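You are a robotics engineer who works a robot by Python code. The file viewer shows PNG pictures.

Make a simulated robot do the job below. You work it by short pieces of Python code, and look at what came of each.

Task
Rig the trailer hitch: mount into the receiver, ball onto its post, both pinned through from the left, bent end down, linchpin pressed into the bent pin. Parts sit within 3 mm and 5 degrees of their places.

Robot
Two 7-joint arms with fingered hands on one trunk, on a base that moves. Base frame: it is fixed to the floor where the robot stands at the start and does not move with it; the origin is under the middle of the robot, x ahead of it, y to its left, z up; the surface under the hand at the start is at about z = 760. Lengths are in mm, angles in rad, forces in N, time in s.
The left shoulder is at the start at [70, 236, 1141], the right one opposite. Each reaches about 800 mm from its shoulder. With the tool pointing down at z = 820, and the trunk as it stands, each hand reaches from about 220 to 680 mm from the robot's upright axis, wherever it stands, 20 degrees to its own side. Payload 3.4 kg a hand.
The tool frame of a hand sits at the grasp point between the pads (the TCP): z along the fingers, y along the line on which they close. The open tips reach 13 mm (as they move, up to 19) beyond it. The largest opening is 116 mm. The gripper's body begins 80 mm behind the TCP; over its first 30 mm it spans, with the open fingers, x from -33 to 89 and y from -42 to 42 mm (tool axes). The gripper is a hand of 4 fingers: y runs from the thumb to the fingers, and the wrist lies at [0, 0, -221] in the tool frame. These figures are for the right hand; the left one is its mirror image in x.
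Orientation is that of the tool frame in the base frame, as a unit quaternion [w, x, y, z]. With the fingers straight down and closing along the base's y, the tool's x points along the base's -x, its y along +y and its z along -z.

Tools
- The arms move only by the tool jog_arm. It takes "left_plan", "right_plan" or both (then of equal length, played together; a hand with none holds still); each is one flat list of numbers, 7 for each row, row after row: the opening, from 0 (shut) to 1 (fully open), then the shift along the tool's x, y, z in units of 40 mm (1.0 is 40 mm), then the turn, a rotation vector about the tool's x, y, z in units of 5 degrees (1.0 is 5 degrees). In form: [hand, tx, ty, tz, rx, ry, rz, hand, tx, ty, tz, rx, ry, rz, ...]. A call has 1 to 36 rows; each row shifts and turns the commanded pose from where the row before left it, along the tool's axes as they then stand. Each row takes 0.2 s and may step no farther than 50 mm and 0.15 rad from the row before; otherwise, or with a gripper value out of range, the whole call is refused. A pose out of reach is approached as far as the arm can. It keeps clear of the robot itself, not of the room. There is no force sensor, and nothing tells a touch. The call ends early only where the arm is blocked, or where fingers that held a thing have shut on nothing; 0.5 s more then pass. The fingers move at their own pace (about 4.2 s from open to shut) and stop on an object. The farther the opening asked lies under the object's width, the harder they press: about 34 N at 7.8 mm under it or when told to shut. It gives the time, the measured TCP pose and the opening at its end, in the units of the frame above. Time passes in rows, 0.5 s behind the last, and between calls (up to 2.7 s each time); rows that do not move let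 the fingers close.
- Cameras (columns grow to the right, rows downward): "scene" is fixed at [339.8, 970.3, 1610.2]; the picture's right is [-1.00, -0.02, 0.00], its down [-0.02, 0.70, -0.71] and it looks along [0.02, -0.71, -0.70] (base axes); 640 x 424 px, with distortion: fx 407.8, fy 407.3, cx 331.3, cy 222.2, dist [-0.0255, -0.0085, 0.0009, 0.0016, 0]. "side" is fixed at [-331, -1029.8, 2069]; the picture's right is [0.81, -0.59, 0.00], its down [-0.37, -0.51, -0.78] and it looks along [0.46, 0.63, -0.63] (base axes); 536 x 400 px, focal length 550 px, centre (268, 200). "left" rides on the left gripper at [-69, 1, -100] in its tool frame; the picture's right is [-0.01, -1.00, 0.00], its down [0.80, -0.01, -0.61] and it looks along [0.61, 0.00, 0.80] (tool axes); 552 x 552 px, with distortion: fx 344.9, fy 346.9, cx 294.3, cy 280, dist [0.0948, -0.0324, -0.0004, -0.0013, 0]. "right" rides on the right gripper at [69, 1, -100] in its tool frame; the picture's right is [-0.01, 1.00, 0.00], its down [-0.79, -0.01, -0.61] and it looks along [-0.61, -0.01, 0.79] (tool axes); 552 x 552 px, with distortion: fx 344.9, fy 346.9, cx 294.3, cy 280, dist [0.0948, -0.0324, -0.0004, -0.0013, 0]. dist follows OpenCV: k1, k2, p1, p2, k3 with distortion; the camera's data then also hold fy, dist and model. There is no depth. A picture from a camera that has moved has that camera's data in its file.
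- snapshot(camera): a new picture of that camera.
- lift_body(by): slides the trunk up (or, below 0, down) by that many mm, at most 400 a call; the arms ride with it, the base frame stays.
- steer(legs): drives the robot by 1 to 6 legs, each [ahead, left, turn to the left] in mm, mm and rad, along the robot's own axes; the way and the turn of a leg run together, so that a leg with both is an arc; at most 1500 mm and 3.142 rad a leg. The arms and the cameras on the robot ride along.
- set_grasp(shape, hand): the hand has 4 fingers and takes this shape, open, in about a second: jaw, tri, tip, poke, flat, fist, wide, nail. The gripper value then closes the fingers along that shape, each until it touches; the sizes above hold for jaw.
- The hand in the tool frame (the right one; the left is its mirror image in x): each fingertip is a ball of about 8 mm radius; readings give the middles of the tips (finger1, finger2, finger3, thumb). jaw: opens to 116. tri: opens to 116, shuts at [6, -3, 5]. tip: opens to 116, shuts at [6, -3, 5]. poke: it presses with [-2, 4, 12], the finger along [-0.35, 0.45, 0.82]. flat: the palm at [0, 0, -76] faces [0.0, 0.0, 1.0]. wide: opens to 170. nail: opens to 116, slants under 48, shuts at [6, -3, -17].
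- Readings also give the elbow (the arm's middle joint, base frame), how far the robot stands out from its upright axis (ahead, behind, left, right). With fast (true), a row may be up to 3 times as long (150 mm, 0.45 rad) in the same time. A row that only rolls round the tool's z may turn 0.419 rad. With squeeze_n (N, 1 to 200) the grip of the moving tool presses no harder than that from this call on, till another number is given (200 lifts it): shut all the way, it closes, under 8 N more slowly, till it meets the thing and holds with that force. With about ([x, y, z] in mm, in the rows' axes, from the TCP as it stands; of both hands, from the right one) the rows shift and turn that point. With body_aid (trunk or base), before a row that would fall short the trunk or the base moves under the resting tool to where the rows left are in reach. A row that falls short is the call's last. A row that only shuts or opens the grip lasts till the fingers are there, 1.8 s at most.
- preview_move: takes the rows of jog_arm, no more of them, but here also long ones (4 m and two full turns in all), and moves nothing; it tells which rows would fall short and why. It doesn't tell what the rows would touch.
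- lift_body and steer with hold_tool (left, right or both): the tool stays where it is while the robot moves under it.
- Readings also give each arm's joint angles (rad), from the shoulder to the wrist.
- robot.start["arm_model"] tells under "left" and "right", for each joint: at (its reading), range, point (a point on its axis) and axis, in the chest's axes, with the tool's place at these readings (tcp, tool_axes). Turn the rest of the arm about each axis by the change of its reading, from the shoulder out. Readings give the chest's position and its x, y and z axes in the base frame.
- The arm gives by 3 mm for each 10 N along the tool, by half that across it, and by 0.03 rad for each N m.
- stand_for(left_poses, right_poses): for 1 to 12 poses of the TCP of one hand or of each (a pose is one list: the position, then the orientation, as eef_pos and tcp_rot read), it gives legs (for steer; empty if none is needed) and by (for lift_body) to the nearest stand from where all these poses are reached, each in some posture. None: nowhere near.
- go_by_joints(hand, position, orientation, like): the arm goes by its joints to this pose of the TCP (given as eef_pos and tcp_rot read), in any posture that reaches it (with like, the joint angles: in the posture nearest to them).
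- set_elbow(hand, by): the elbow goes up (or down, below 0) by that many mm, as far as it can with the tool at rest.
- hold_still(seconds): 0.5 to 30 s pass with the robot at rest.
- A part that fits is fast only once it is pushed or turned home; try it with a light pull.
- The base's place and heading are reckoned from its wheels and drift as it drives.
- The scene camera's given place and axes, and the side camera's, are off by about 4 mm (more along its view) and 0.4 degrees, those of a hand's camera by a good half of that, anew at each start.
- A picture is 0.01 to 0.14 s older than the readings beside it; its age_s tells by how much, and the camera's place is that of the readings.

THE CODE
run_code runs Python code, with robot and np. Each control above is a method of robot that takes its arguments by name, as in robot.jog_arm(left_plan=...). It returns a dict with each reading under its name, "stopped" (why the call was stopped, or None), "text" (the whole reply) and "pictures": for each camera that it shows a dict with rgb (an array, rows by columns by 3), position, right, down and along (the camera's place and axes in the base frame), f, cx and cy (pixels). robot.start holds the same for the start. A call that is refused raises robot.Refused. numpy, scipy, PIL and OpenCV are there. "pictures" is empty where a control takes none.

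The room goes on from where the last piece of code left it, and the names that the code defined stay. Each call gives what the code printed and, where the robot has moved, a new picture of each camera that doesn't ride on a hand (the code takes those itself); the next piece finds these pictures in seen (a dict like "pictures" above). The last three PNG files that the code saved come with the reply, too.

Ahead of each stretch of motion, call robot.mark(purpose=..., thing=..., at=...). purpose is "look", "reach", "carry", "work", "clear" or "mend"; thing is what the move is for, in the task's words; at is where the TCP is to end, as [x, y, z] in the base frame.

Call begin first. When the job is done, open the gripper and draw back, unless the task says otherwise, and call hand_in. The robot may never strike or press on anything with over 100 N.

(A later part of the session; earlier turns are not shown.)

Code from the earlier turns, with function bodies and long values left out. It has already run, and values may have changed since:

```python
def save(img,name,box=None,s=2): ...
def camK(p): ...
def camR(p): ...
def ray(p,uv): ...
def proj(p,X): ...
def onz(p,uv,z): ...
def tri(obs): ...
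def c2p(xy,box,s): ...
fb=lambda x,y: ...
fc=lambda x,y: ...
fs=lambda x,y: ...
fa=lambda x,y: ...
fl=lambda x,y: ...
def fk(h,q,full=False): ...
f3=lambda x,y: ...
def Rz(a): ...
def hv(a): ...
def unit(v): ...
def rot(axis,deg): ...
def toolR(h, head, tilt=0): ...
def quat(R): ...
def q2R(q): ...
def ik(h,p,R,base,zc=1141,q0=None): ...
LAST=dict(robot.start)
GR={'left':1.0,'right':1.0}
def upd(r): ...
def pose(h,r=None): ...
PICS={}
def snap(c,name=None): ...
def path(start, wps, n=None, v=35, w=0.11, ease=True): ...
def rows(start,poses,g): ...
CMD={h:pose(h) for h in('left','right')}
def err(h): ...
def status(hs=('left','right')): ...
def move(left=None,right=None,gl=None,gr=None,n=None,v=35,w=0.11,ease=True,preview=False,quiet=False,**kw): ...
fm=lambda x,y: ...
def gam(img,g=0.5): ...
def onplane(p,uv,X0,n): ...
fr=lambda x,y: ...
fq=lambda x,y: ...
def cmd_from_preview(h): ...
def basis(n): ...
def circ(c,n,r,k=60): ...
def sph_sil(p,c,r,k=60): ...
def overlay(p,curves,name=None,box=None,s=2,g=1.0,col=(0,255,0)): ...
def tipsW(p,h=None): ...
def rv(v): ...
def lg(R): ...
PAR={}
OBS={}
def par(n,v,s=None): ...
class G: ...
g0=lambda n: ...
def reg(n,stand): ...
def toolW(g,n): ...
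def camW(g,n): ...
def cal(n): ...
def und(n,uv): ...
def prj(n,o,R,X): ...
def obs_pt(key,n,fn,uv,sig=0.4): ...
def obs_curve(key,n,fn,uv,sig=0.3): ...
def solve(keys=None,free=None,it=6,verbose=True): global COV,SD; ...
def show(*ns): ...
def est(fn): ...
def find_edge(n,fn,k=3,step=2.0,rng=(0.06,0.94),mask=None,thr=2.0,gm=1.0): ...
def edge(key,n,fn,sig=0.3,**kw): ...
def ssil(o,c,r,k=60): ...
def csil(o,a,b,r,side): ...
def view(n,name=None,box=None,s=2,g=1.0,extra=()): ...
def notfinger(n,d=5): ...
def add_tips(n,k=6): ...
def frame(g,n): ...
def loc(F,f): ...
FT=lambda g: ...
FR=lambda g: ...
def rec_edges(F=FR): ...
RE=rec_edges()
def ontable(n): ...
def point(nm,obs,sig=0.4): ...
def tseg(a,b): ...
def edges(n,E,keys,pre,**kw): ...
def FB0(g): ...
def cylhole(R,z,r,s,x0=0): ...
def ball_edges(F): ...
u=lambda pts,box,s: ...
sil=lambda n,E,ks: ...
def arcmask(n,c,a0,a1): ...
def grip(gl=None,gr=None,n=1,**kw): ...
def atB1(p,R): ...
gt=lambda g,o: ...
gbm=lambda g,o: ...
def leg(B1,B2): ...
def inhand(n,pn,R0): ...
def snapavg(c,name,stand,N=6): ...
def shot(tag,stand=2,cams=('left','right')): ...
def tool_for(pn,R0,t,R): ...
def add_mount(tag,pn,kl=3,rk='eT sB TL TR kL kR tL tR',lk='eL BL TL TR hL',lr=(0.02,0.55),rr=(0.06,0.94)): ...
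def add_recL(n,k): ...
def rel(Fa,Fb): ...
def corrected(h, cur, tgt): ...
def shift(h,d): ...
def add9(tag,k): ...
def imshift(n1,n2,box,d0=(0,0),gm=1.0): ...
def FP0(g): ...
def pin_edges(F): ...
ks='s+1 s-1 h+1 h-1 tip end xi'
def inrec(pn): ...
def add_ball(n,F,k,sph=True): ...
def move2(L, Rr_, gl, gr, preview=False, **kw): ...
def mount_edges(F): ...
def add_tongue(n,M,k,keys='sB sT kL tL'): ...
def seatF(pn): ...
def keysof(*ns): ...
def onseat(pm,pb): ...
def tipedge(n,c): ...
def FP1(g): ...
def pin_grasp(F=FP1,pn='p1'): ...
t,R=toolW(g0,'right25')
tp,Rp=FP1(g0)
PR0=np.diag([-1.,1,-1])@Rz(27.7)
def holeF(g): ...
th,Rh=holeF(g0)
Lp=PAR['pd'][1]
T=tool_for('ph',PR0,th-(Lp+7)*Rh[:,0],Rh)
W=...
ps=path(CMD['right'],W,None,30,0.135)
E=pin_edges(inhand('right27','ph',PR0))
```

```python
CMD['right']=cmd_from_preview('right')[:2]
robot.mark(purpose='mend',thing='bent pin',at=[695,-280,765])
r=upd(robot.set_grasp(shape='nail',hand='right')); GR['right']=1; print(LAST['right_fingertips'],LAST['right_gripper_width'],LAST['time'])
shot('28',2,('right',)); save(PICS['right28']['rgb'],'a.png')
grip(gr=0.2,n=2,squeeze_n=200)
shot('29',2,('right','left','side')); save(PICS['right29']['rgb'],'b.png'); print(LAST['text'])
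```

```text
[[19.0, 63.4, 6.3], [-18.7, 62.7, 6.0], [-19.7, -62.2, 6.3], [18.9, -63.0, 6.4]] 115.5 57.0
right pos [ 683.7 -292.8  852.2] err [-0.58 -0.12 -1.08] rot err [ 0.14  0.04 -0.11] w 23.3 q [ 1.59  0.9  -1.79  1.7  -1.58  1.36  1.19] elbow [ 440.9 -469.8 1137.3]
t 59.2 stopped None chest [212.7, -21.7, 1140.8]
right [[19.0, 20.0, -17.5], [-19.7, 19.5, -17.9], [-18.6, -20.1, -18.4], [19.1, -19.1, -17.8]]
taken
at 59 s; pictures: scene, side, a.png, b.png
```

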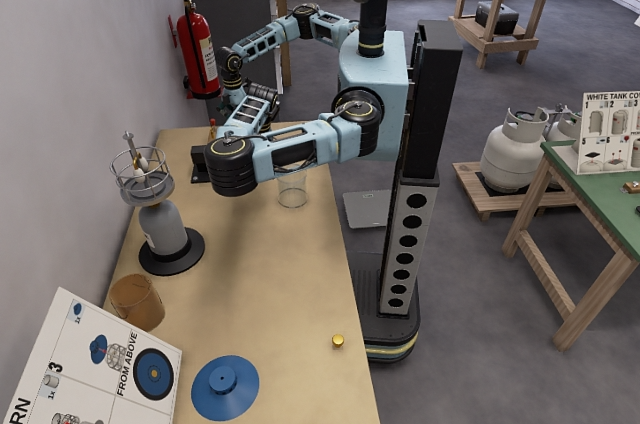

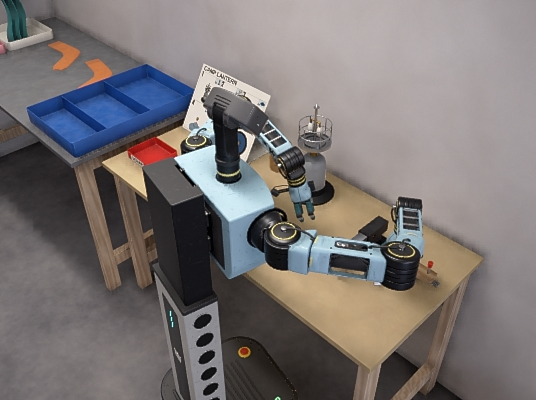

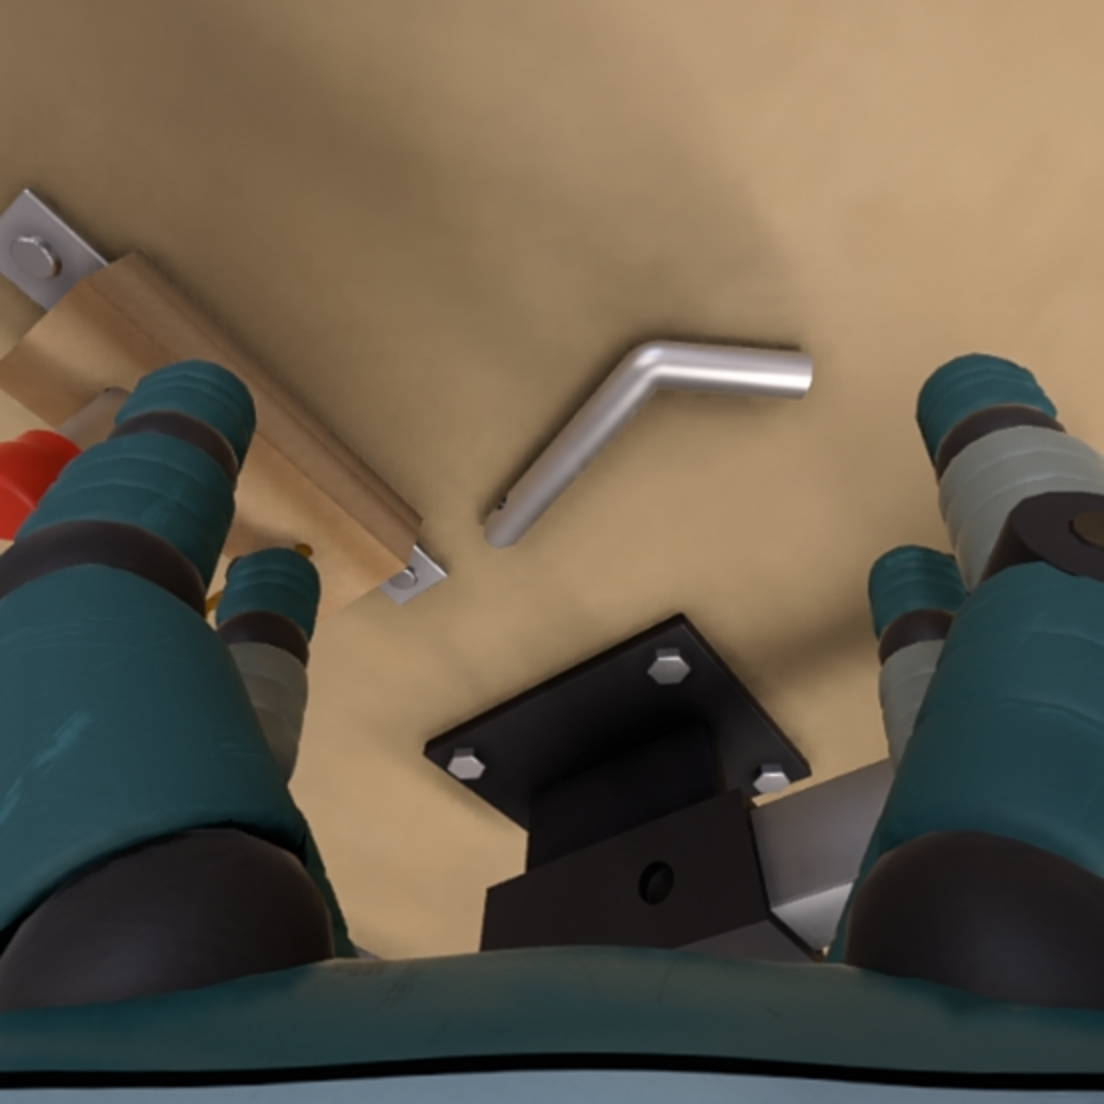

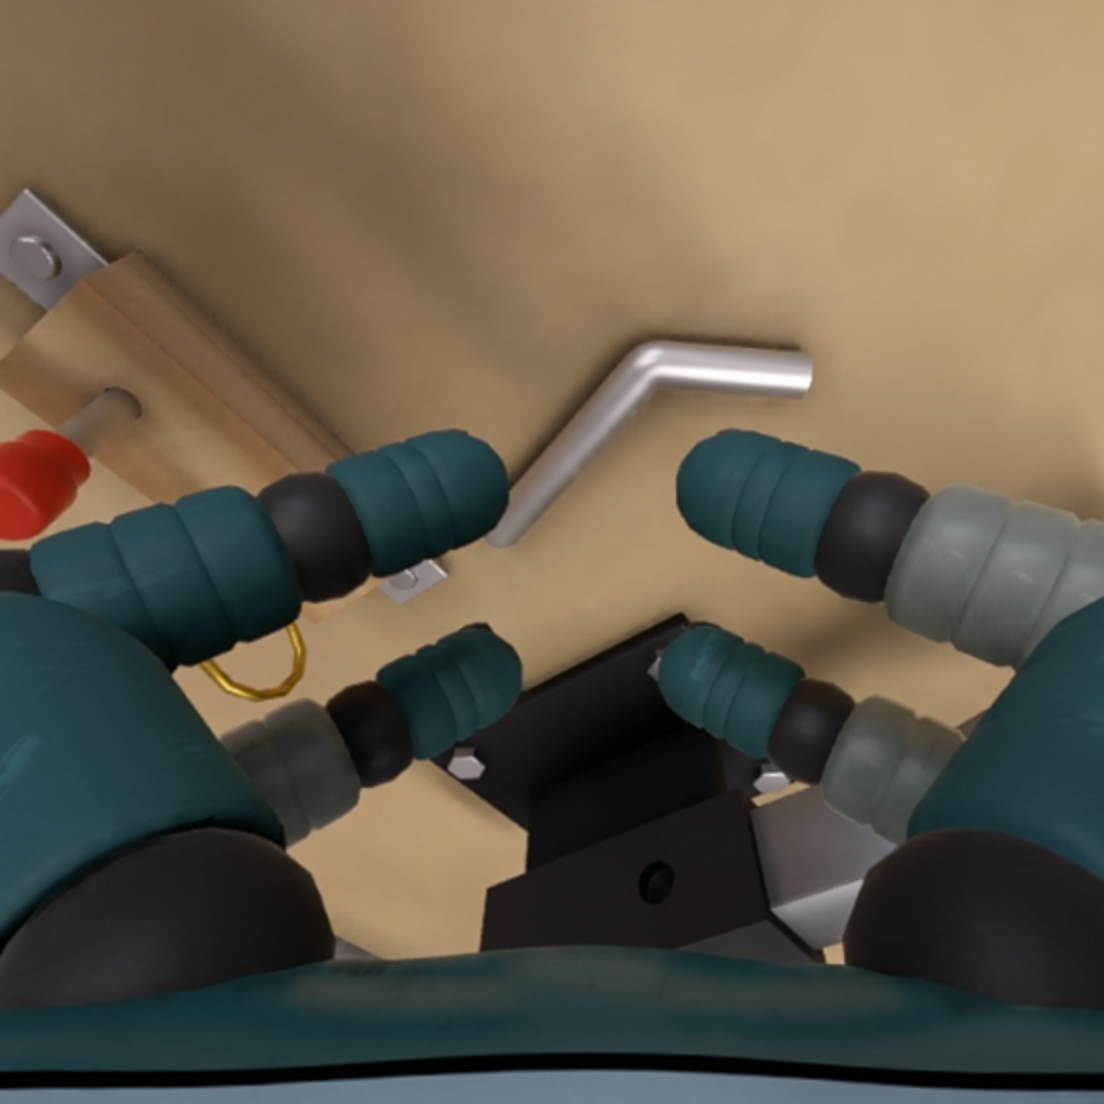

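```python
c28=cal('right28'); zp=PAR['table'][2]+6.35
k_,t_=[onz(c28,fl(*a),zp) for a in [(648,364),(496,536)]]
par('p2',[k_[0],k_[1],np.degrees(np.arctan2(*(t_-k_)[1::-1]))],[5,5,5])
def FP2(g): v=g('p2'); return np.array([v[0],v[1],g('table')[2]+g('pd')[0]]),Rz(v[2])
PE2=pin_edges(FP2)
point('bNR',[('right28',fl(669,669))],0.6); point('bFR',[('right28',fl(466,768))],0.6)
for k in (3,2):
    edges('right28',PE2,'s+1 s-1 h+1 h-1','p',k=k,rng=(0.15,0.85),sig=0.5)
    edges('right28',RE,'BR hR oR','r',k=k,thr=1); edge('rfR','right28',RE['fR'],k=k,rng=(0.05,0.5))
    solve(it=2,verbose=False)
show('p2','pd','table','rec')
tp,Rp=FP2(g0); gp=tp+Rp@[9+19,0,0]; print(gp)
fing=[np.array([gp+Rp@[x,s*20,2],gp+Rp@[x,s*70,25]]) for x in(-19,19) for s in(-1,1)]
print('holder',[Rp.T@(onz(c28,fl(*a),zp-6.3)-gp) for a in [(135,252),(421,520),(447,575)]])
print('plate',[Rp.T@(onz(c28,fl(*a),zp-6.3)-gp) for a in [(681,614),(808,768)]])
view('right28','a.png',(220,150,430,290),6,0.8,extra=sil('right28',PE2,'tip end'))
overlay(cal('right29'),[sph_sil(cal('right29'),c,8) for c in tipsW(cal('right29'))],'b.png',(160,200,430,400),5,0.6)
```

```text
p2 [ 672.3  -279.74   23.84] +- [0.55 0.31 0.44]
pd [ 6.28 77.85 43.32 55.92 63.22  2.59  4.    4.  ] +- [0.03 1.08 0.31 0.27 0.41 0.09 2.   1.5 ]
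table [ 410.33 -474.99  758.86    0.      0.      8.36] +- [1.07 0.7  0.36 0.   0.   0.1 ]
rec [ 697.13 -131.63  834.35    0.      0.      8.33] +- [0.17 0.15 0.33 0.   0.   0.06]
[ 697.91 -268.42  765.14]
holder [array([  34.89, -117.68,   -6.21]), array([ 60.83, -21.37,  -6.21]), array([75.48, -2.19, -6.21])]
plate [array([36.6 , 75.49, -6.21]), array([ 67.71, 183.54,  -6.21])]
at 59 s; pictures: a.png, b.png
```

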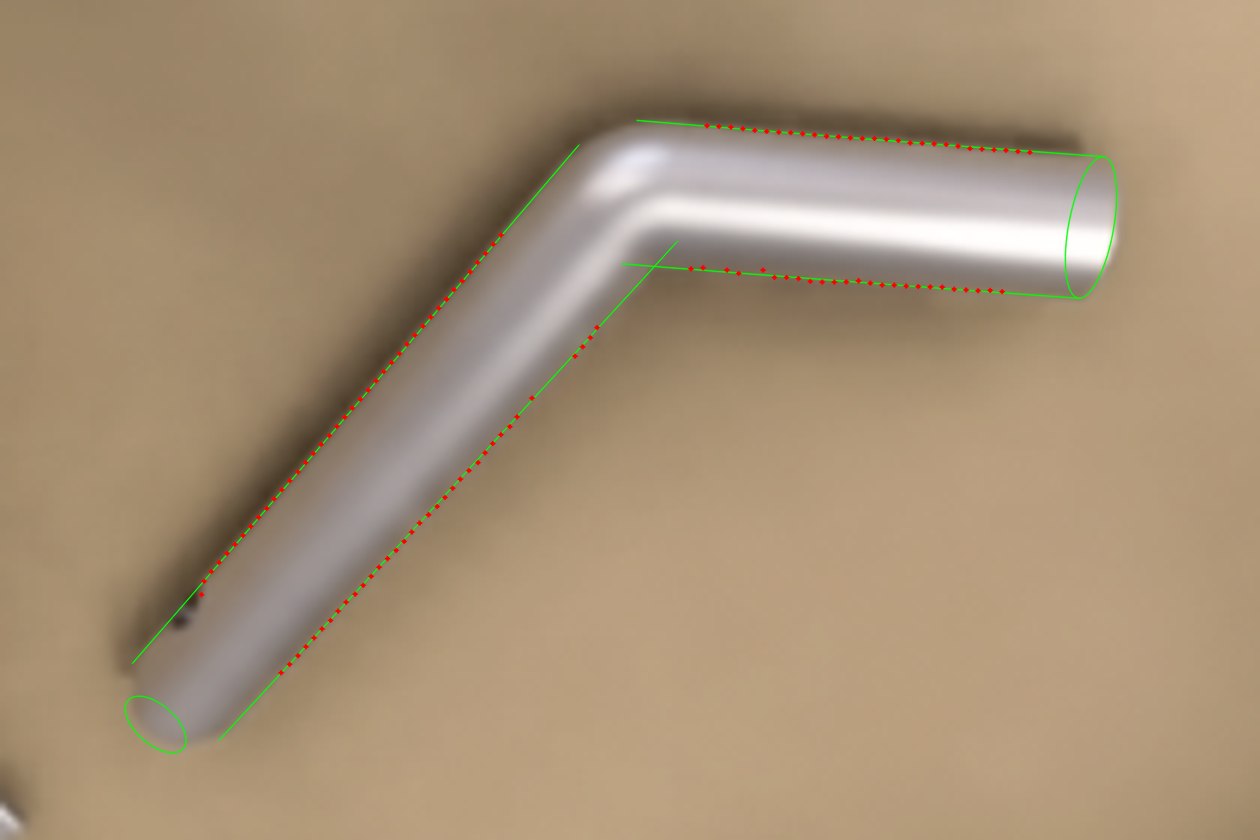

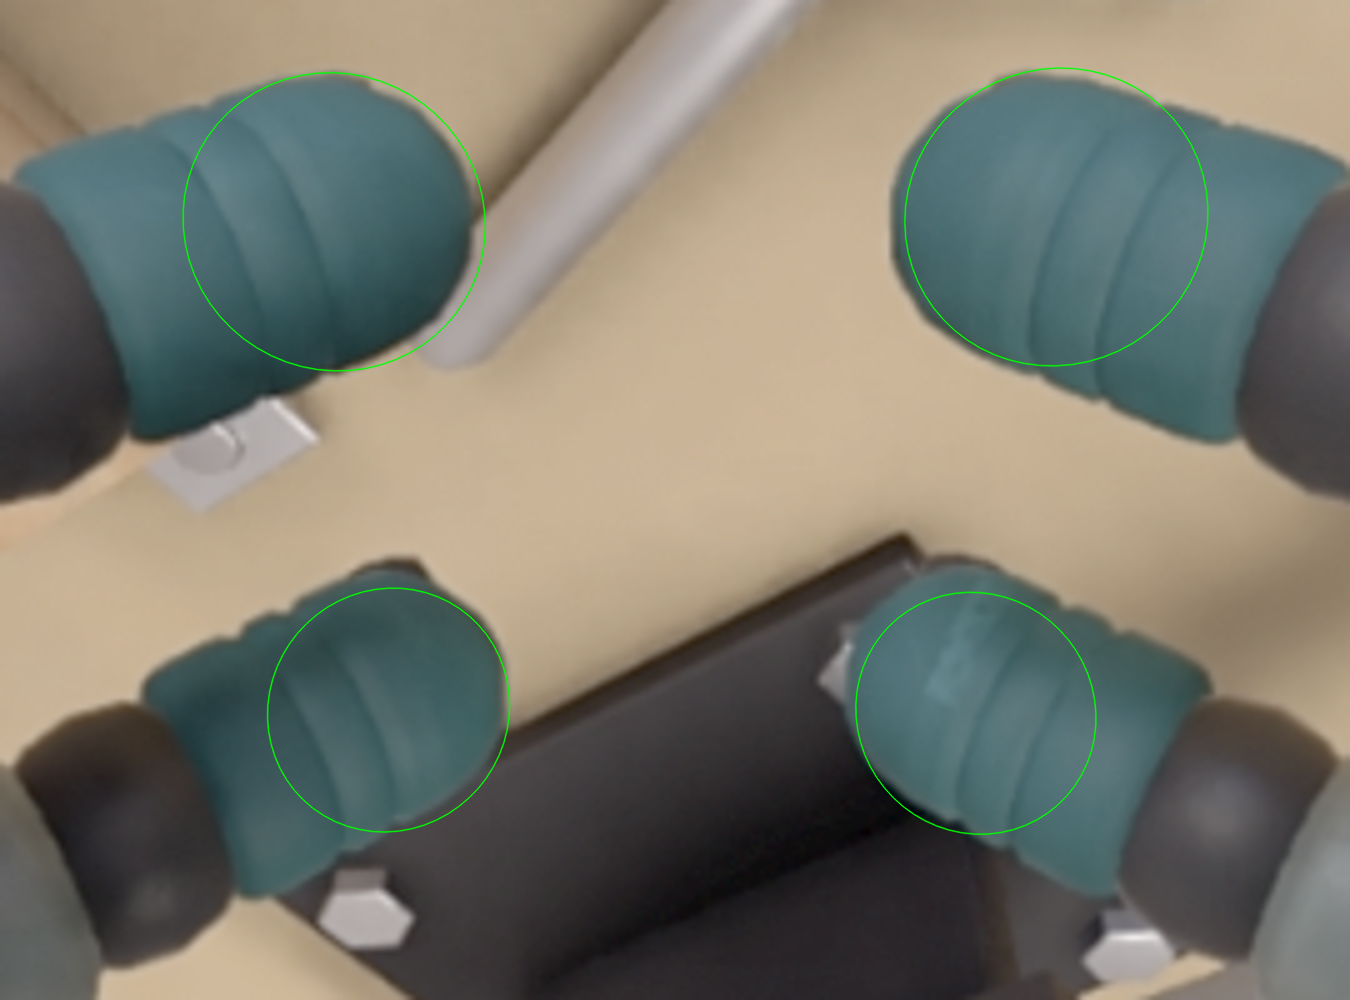

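```python
gp=tp+Rp@[8.5+19,0,0]; Rg=toolR('right',PAR['p2'][2])
W=[(np.r_[gp[:2],790],Rg),(np.r_[gp[:2],754.5],Rg)]
robot.mark(purpose='mend',thing='bent pin',at=[float(gp[0]),float(gp[1]),750])
move(right=W,v=16,w=0.12,preview=True)
move(right=W,v=16,w=0.12); print(LAST['right_fingertips'])
shot('30',2,('right',))
for k in (3,2):
    edges('right30',PE2,'s+1 s-1','p',k=k,rng=(0.15,0.9),sig=0.5,mask=notfinger('right30',4)); edges('right30',PE2,'h+1 h-1','p',k=k,rng=(0.15,0.9),sig=0.5,mask=notfinger('right30',4))
    solve(it=2,verbose=False)
t,R=toolW(g0,'right30'); tp,Rp=FP2(g0); print(t,R.T@(tp-t),lg(toolR('right',PAR['p2'][2])@R.T))
view('right30','a.png',(150,150,450,460),4,0.7)
```

```text
10 rows: every row is in reach
right fingertips at the last pose, as now bent (base frame): [[672.0, -258.0, 772.0], [707.0, -244.0, 772.0], [723.0, -279.0, 772.0], [688.0, -294.0, 772.0]]
right pos [ 696.9 -268.2  754. ] err [-0.55  0.43 -0.5 ] rot err [ 0.2   0.16 -0.06] w 23.1 q [ 1.39  0.73 -1.83  1.5  -1.68  1.19  1.9 ] elbow [ 467.8 -440.1 1094.7]
t 61.7 stopped None chest [212.9, -21.6, 1140.8]
[[19.0, 20.0, -17.5], [-19.7, 19.5, -17.9], [-19.0, -18.8, -18.4], [19.1, -19.1, -17.8]]
[ 697.61 -268.51  753.65] [ 27.84  -0.25 -11.52] [-0.21 -0.16  0.02]
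at 62 s; pictures: scene, side, a.png
```

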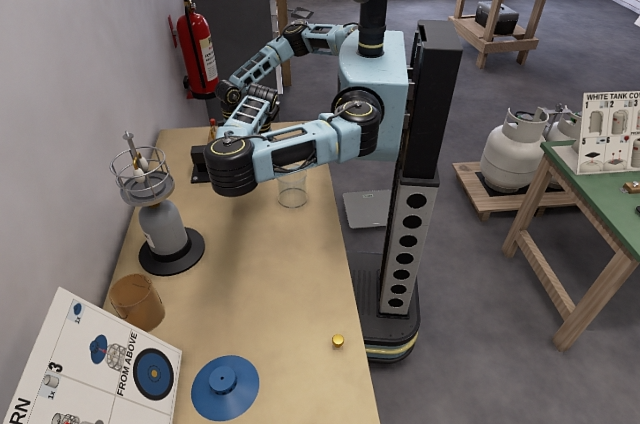

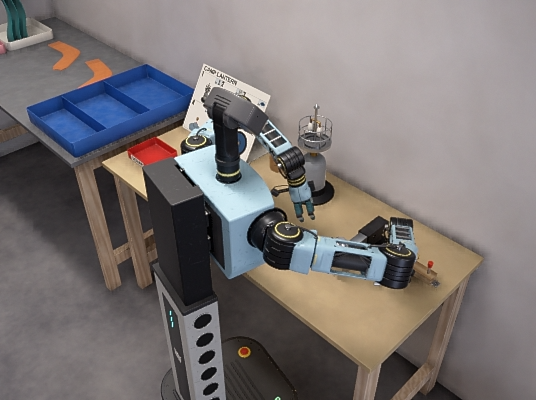

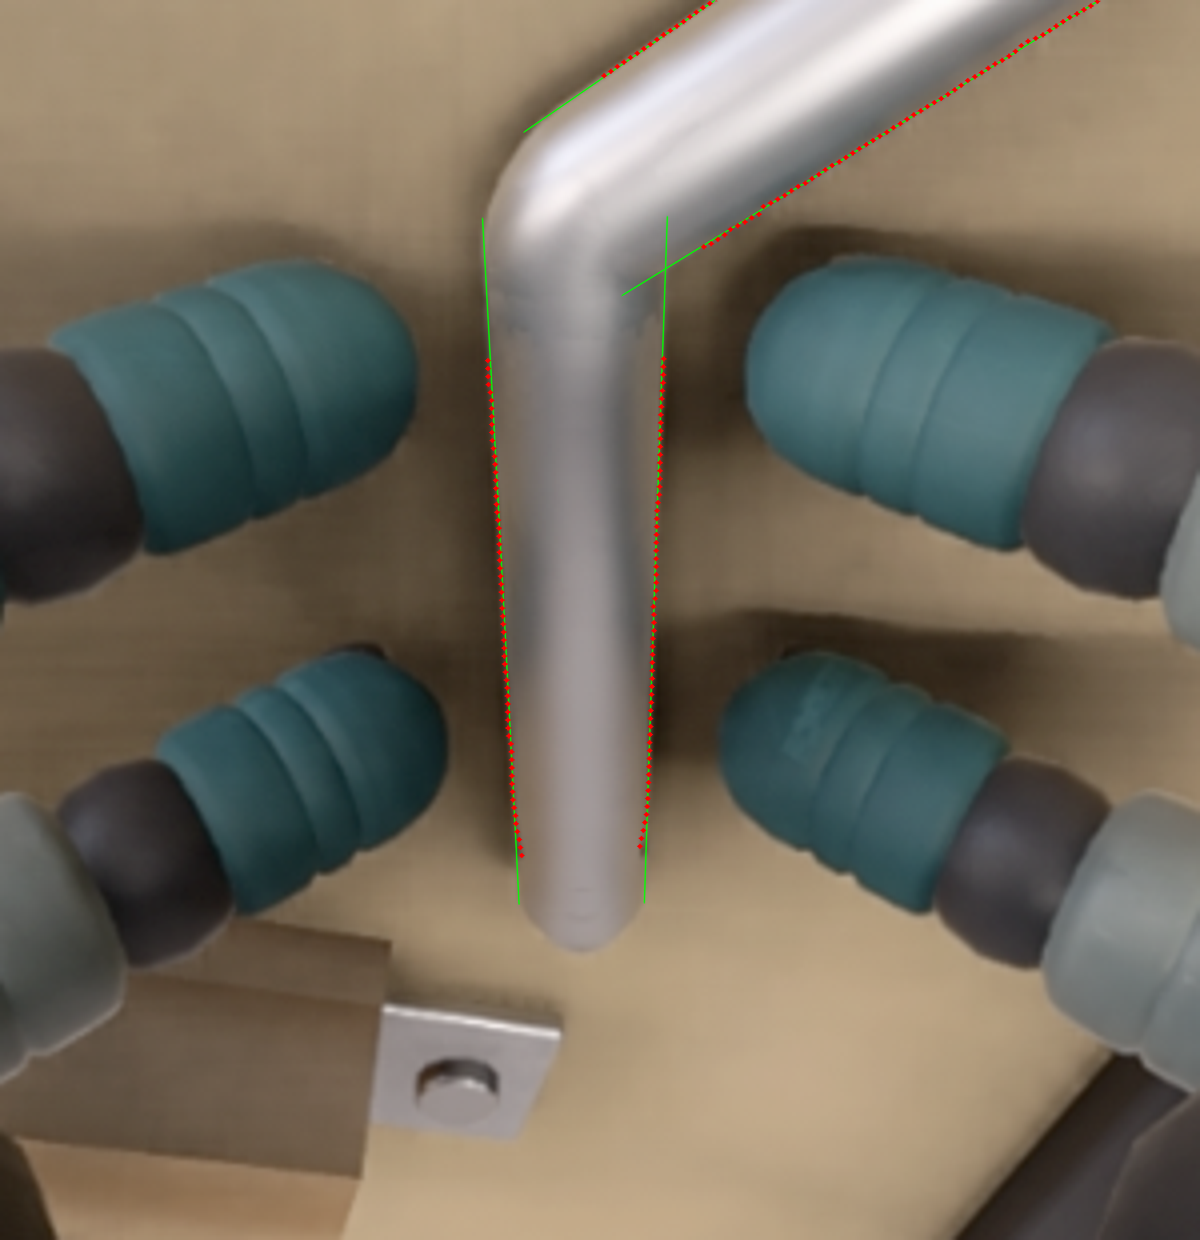

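```python
T=shift('right',[0,0,-6.5]); Tm=shift('right',[0,0,-4])
r=upd(robot.jog_arm(right_plan=rows(CMD['right'],[Tm,T,T,T],[0.2,0.2,0.2,0]),squeeze_n=5)); CMD['right']=T; GR['right']=0; status(['right']); print(LAST['right_fingertips'])
shot('31',2,('right',)); t,R=toolW(g0,'right31'); print(t,R.T@(tp-t))
overlay(cal('right31'),sil('right31',PE2,ks),'a.png',(150,150,450,460),4,0.7)
```

```text
right pos [ 698.7 -268.6  751. ] err [1.25 0.03 3.  ] rot err [ 0.09  0.14 -0.06] w 9.8 q [ 1.38  0.73 -1.83  1.49 -1.69  1.18  1.89] elbow [ 469.3 -434.2 1090.7]
t 63.6 stopped None chest [211.5, -19.1, 1140.1]
[[18.7, 12.2, -18.4], [-19.8, 12.2, -19.2], [-19.3, -12.1, -19.5], [18.7, -12.0, -17.7]]
[ 698.64 -268.89  750.63] [ 28.63   0.51 -14.56]
at 64 s; pictures: scene, side, a.png
```

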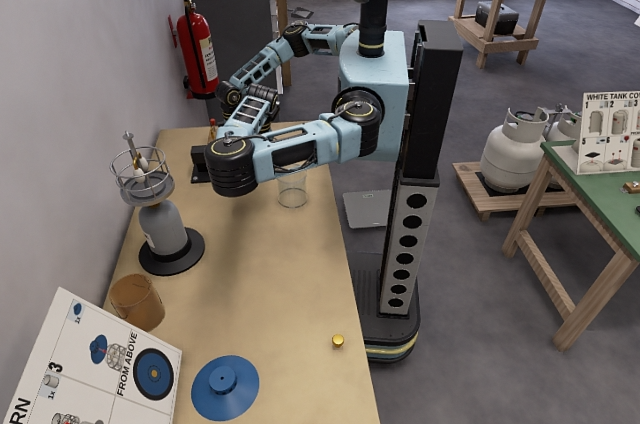

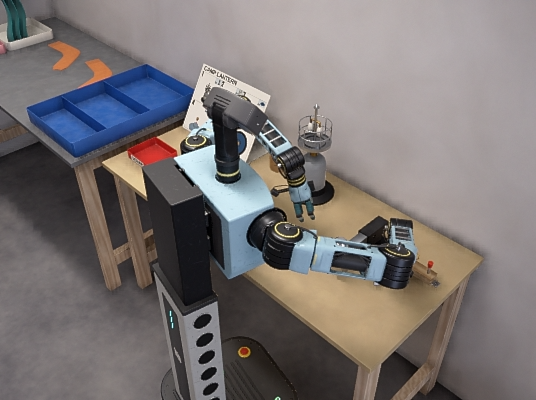

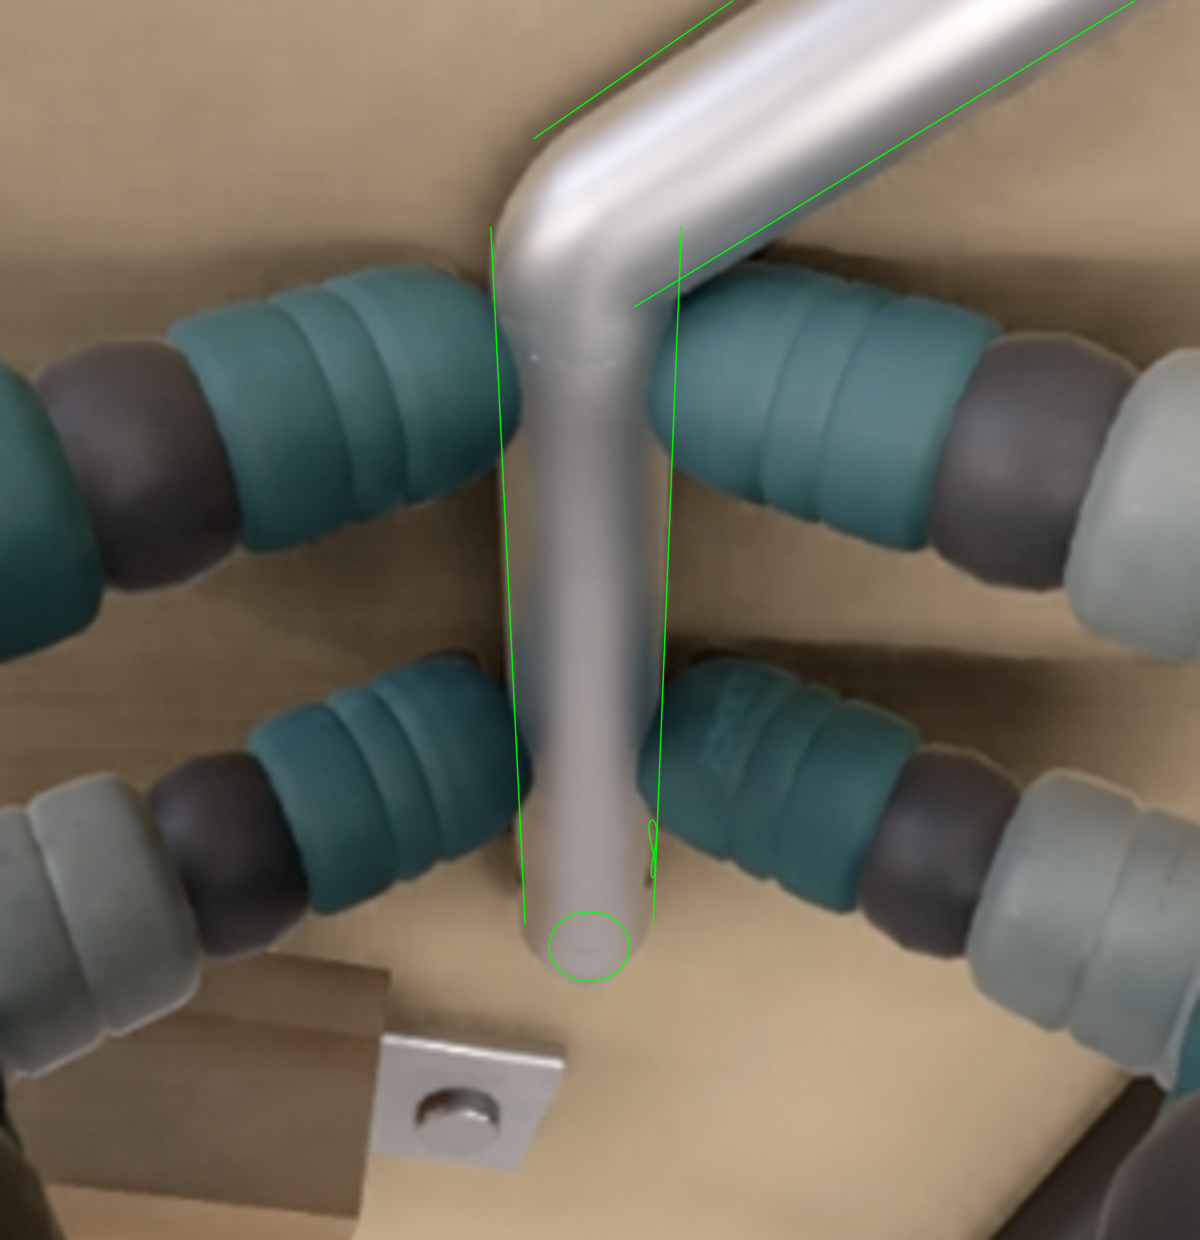

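```python
c=CMD['right']; Ts=[c,shift('right',[0,0,5]),shift('right',[0,0,13])]
r=upd(robot.jog_arm(right_plan=rows(c,Ts,0),squeeze_n=10)); CMD['right']=Ts[-1]; status(['right']); print(LAST['right_fingertips'])
shot('32',2,('right',))
t,R=toolW(g0,'right31'); PR1=np.diag([-1.,1,-1])
par('ph2',np.r_[R.T@(tp-t),lg(PR1.T@R.T@Rp)],[1.5,1,2,15,3,2]); print(PAR['ph2'])
overlay(cal('right32'),sil('right32',pin_edges(inhand('right32','ph2',PR1)),ks),'a.png',(150,70,480,420),4,0.7)
```

```text
right pos [ 697.7 -269.6  759.8] err [ 0.25 -0.97 -1.2 ] rot err [ 0.2   0.16 -0.06] w 9.2 q [ 1.4   0.74 -1.82  1.51 -1.68  1.2   1.9 ] elbow [ 468.3 -438.2 1095.3]
t 64.8 stopped None chest [212.7, -20.4, 1141.0]
[[18.7, 12.2, -18.4], [-19.6, 11.8, -18.0], [-19.2, -10.8, -19.7], [19.1, -11.2, -18.7]]
[ 28.63   0.51 -14.56  -0.13  -0.04   0.01]
at 65 s; pictures: scene, side, a.png
```

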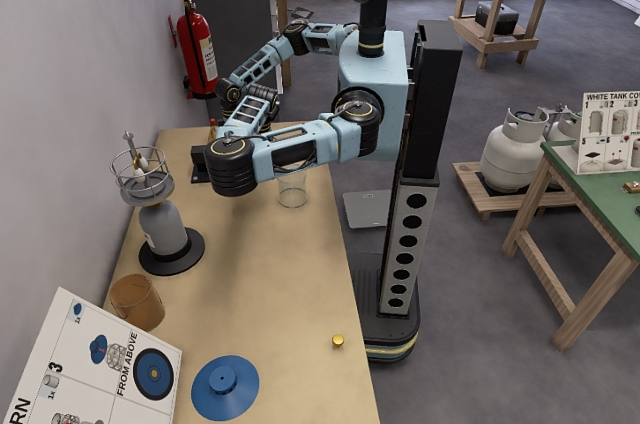

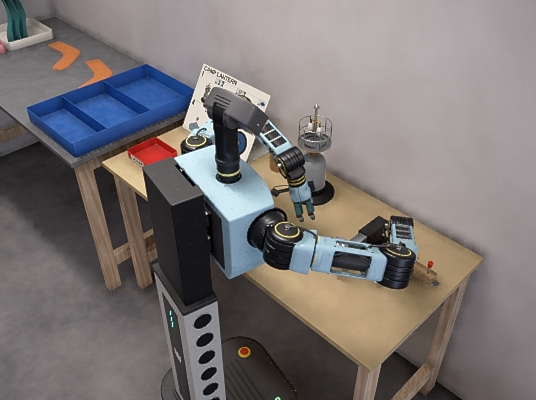

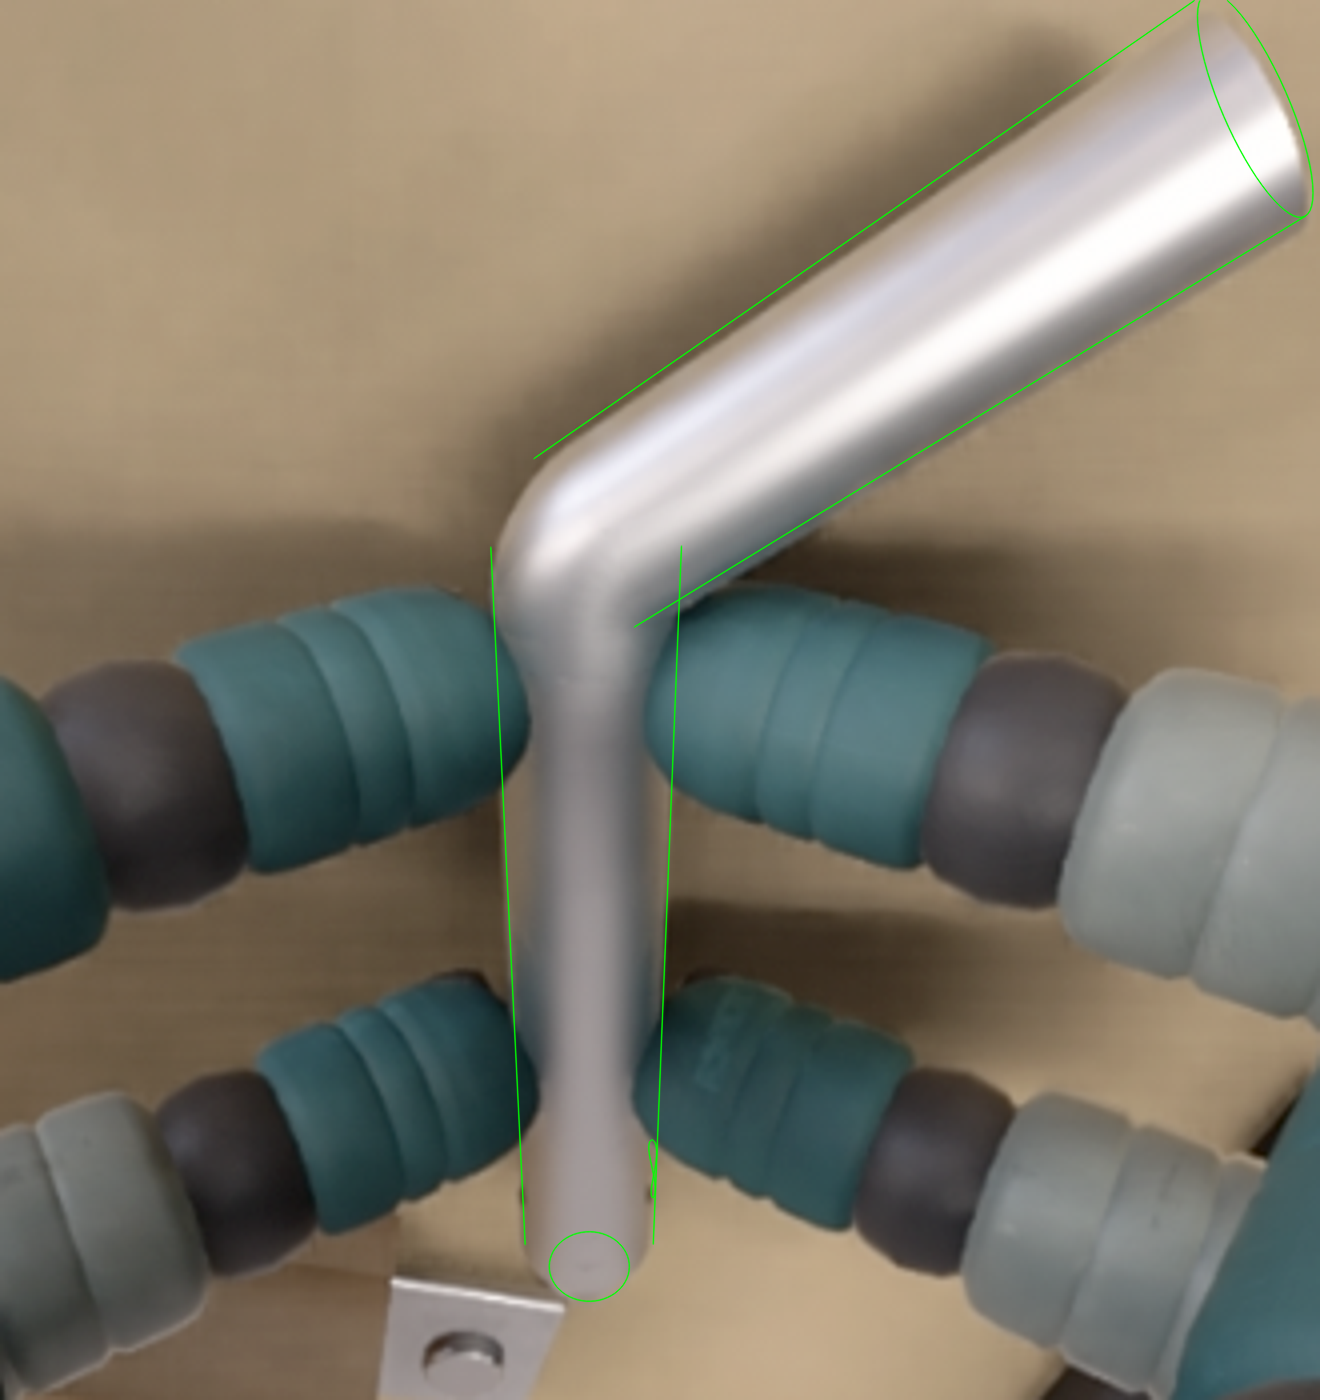

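```python
robot.mark(purpose='carry',thing='bent pin',at=[722,-50,820])
move(right=[(np.array([680,-272,778.]),toolR('right',62))],w=0.11); print(LAST['right_fingertips'])
shot('33',2,('right',))
overlay(cal('right33'),sil('right33',pin_edges(inhand('right33','ph2',PR1)),ks),'a.png',(150,70,480,420),4,0.7)
```

```text
right pos [ 679.2 -271.5  778.3] err [-0.8  0.5  0.3] rot err [ 0.26  0.02 -0.25] w 9.2 q [ 1.46  0.81 -1.85  1.63 -1.68  1.21  1.28] elbow [ 456.3 -451.7 1111.9]
t 67.0 stopped None chest [212.6, -20.5, 1141.0]
[[18.7, 12.2, -18.4], [-19.6, 11.8, -18.0], [-19.2, -10.8, -19.7], [19.1, -11.2, -18.7]]
at 67 s; pictures: scene, side, a.png
```

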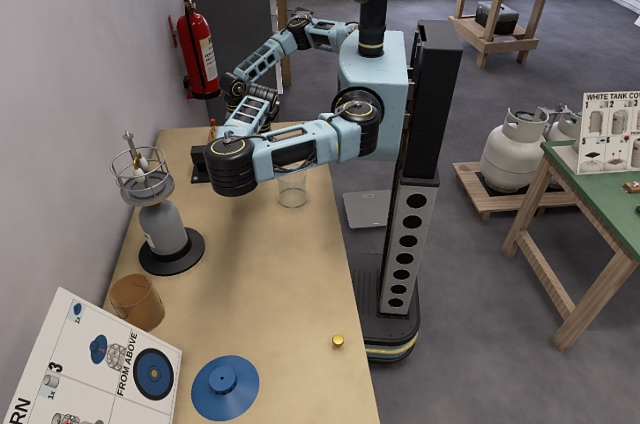

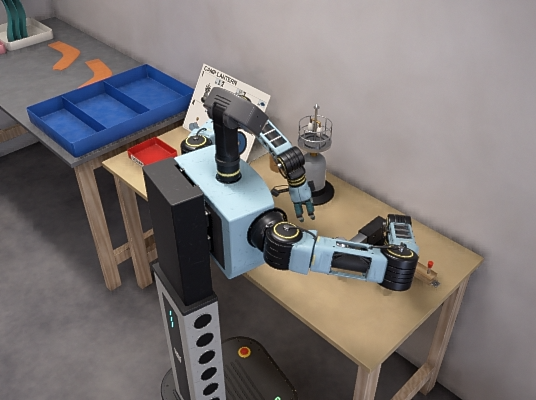

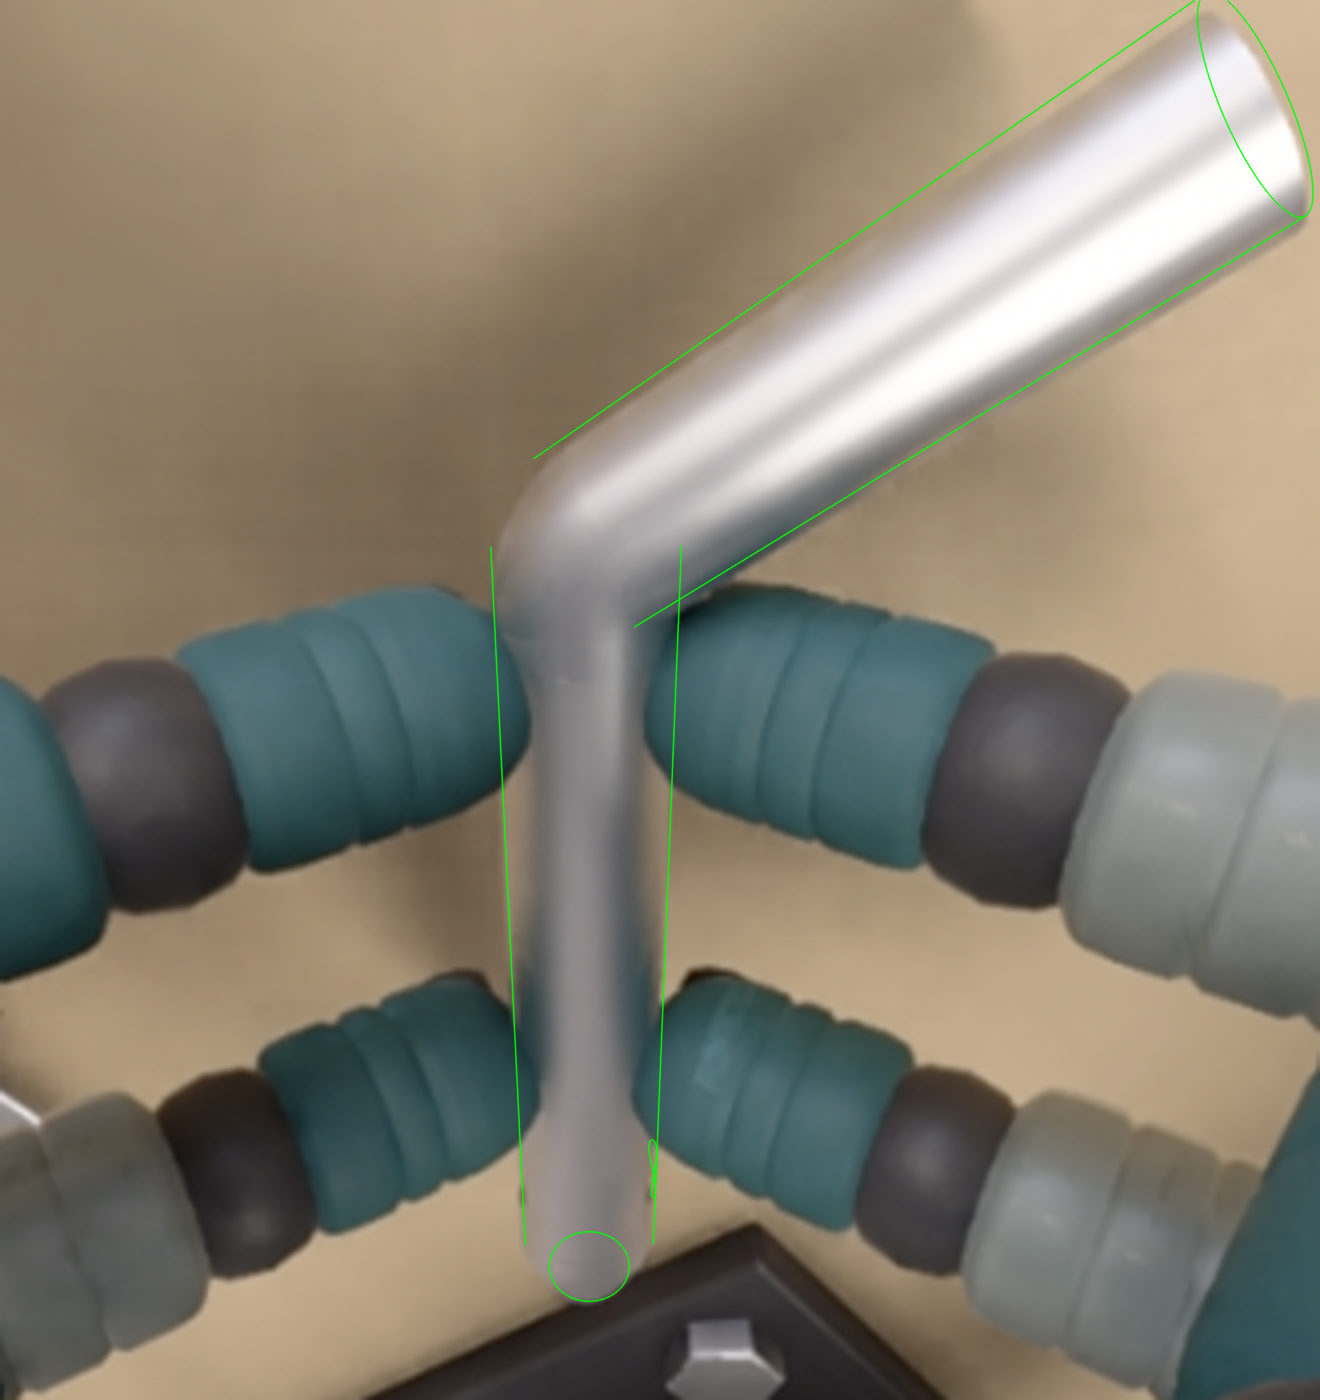

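```python
def add_pin(n,F,k,sr=(0.15,0.9)):
    E=pin_edges(F); m=notfinger(n,5)
    edges(n,E,'s+1 s-1','p',k=k,rng=sr,sig=0.5,mask=m); edges(n,E,'h+1 h-1','p',k=k,rng=(0.15,0.9),sig=0.5,mask=m); return E
for k in (3,2):
    for n in ['right31','right32','right33']: add_pin(n,inhand(n,'ph2',PR1),k)
    OBS[('right31','ontab')]=dict(f=lambda g:(loc(inhand('right31','ph2',PR1),lambda g:[[0,0,0],[70,0,0],[-24,36,0]])(g)[:,2]-g('table')[2]-g('pd')[0]-0.2)/0.4,sig=0.4,uv=np.zeros((0,2)),fn=lambda g,o:np.zeros((1,3)))
    solve(it=2,verbose=False)
show('ph2','pd')
th,Rh=holeF(g0); Lp=PAR['pd'][1]
Rp_=Rh@rv([PAR['ph2'][3],0,0])
T=tool_for('ph2',PR1,th-(Lp+6)*Rh[:,0],Rp_); print(T[0])
W=[(np.array([688,-262,845.]),toolR('right',98)),(np.array([714,-160,872.]),toolR('right',178)),(np.array([722,-52,858.]),toolR('right',258)),T]
ps=path(CMD['right'],W,None,30,0.13)
for p_,R_t in ps[1::2]:
    v=PAR['ph2']; k=p_+R_t@v[:3]; X=np.array([k+R_t@PR1@[Lp,0,0],k+R_t@PR1@[-24,36,0]]); Fg=np.array([p_+R_t@[x,y,-45] for x in(-19,19) for y in(-68,68)])
    print(p_.round(),((X-FR(g0)[0])@FR(g0)[1]).round().tolist(),'fingers to ball',np.linalg.norm(Fg-[578,-148,884],axis=1).min().round())
move(right=W,v=30,w=0.13,preview=True)
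```

```text
ph2 [ 28.02   0.37 -15.04  -1.02   0.02  -0.13] +- [0.29 0.18 0.5  0.84 0.43 0.19]
pd [ 6.3  77.85 43.31 55.93 63.23  2.59  4.    4.  ] +- [0.03 1.08 0.31 0.2  0.4  0.09 2.   1.5 ]
[720.2  -50.73 819.3 ]
[ 682. -271.  799.] [[-13.0, -91.0, -20.0], [-92.0, -165.0, -20.0]] fingers to ball 103.0
[ 685. -267.  830.] [[-21.0, -83.0, 10.0], [-79.0, -175.0, 10.0]] fingers to ball 104.0
[ 689. -261.  846.] [[-29.0, -77.0, 27.0], [-62.0, -180.0, 27.0]] fingers to ball 114.0
[ 693. -249.  855.] [[-35.0, -68.0, 35.0], [-41.0, -176.0, 35.0]] fingers to ball 123.0
[ 699. -232.  862.] [[-39.0, -57.0, 42.0], [-17.0, -163.0, 42.0]] fingers to ball 128.0
[ 704. -210.  867.] [[-40.0, -44.0, 48.0], [8.0, -141.0, 48.0]] fingers to ball 131.0
[ 710. -187.  870.] [[-39.0, -33.0, 51.0], [32.0, -114.0, 51.0]] fingers to ball 135.0
[ 713. -166.  872.] [[-37.0, -24.0, 53.0], [52.0, -84.0, 53.0]] fingers to ball 138.0
[ 716. -144.  872.] [[-33.0, -16.0, 53.0], [69.0, -51.0, 53.0]] fingers to ball 132.0
[ 718. -119.  871.] [[-26.0, -4.0, 51.0], [82.0, -12.0, 51.0]] fingers to ball 131.0
[720. -94. 869.] [[-15.0, 9.0, 50.0], [91.0, 29.0, 50.0]] fingers to ball 131.0
[721. -71. 866.] [[-3.0, 21.0, 47.0], [95.0, 67.0, 47.0]] fingers to ball 131.0
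[722. -56. 862.] [[10.0, 28.0, 42.0], [93.0, 97.0, 42.0]] fingers to ball 126.0
[722. -52. 854.] [[23.0, 28.0, 35.0], [85.0, 116.0, 35.0]] fingers to ball 115.0
[721. -51. 826.] [[33.0, 27.0, 7.0], [74.0, 127.0, 7.0]] fingers to ball 106.0
31 rows: every row is in reach
right fingertips at the last pose, as now bent (base frame): [[729.0, -30.0, 837.0], [735.0, -68.0, 837.0], [712.0, -71.0, 838.0], [707.0, -33.0, 838.0]]
at 67 s; pictures: scene, side
```

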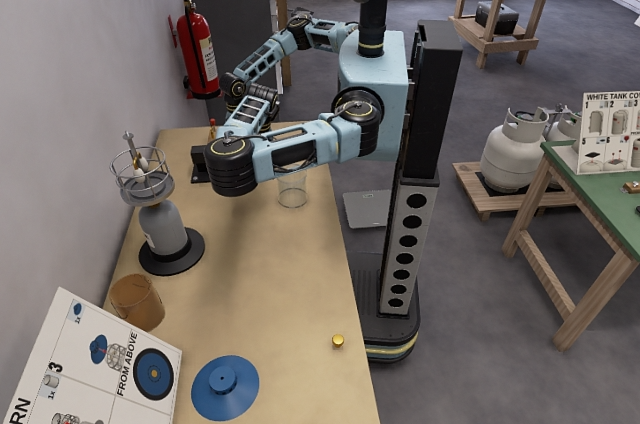

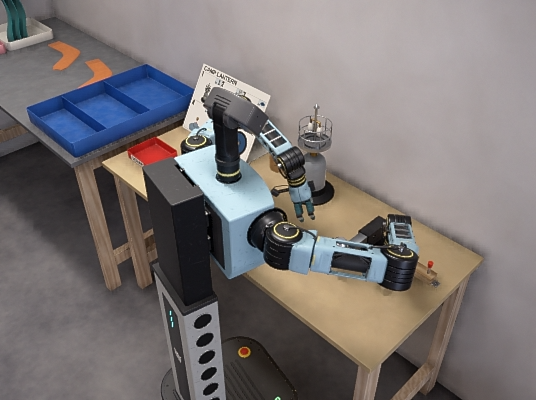

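```python
T=tool_for('ph2',PR1,th-(Lp+12)*Rh[:,0],Rp_)
W[2]=(np.array([721,-45,858.]),toolR('right',258)); W[3]=T
r=move(right=W,v=30,w=0.13); print(LAST['right_fingertips'])
shot('34')
E=pin_edges(inhand('right34','ph2',PR1))
overlay(cal('right34'),sil('right34',E,ks)+sil('right34',RE,'hL oL TL BL'),'a.png',(150,70,480,490),3.3,0.55)
overlay(cal('left34'),sil('left34',E,ks)+sil('left34',RE,'hL oL TL BL'),'b.png',(200,240,460,450),5,0.6)
```

```text
right pos [720.7 -44.6 819.4] err [1.37 0.19 0.1 ] rot err [ 0.32  0.35 -0.27] w 8.3 q [ 1.47  0.12 -1.75  1.18 -1.58  1.35 -2.28] elbow [ 535.3 -282.9 1105.3]
t 74.4 stopped None chest [213.8, -19.3, 1139.4]
[[18.8, 10.5, -18.8], [-18.6, 11.1, -18.8], [-18.9, -10.4, -18.1], [18.6, -11.1, -18.2]]
at 74 s; pictures: scene, side, a.png, b.png
```

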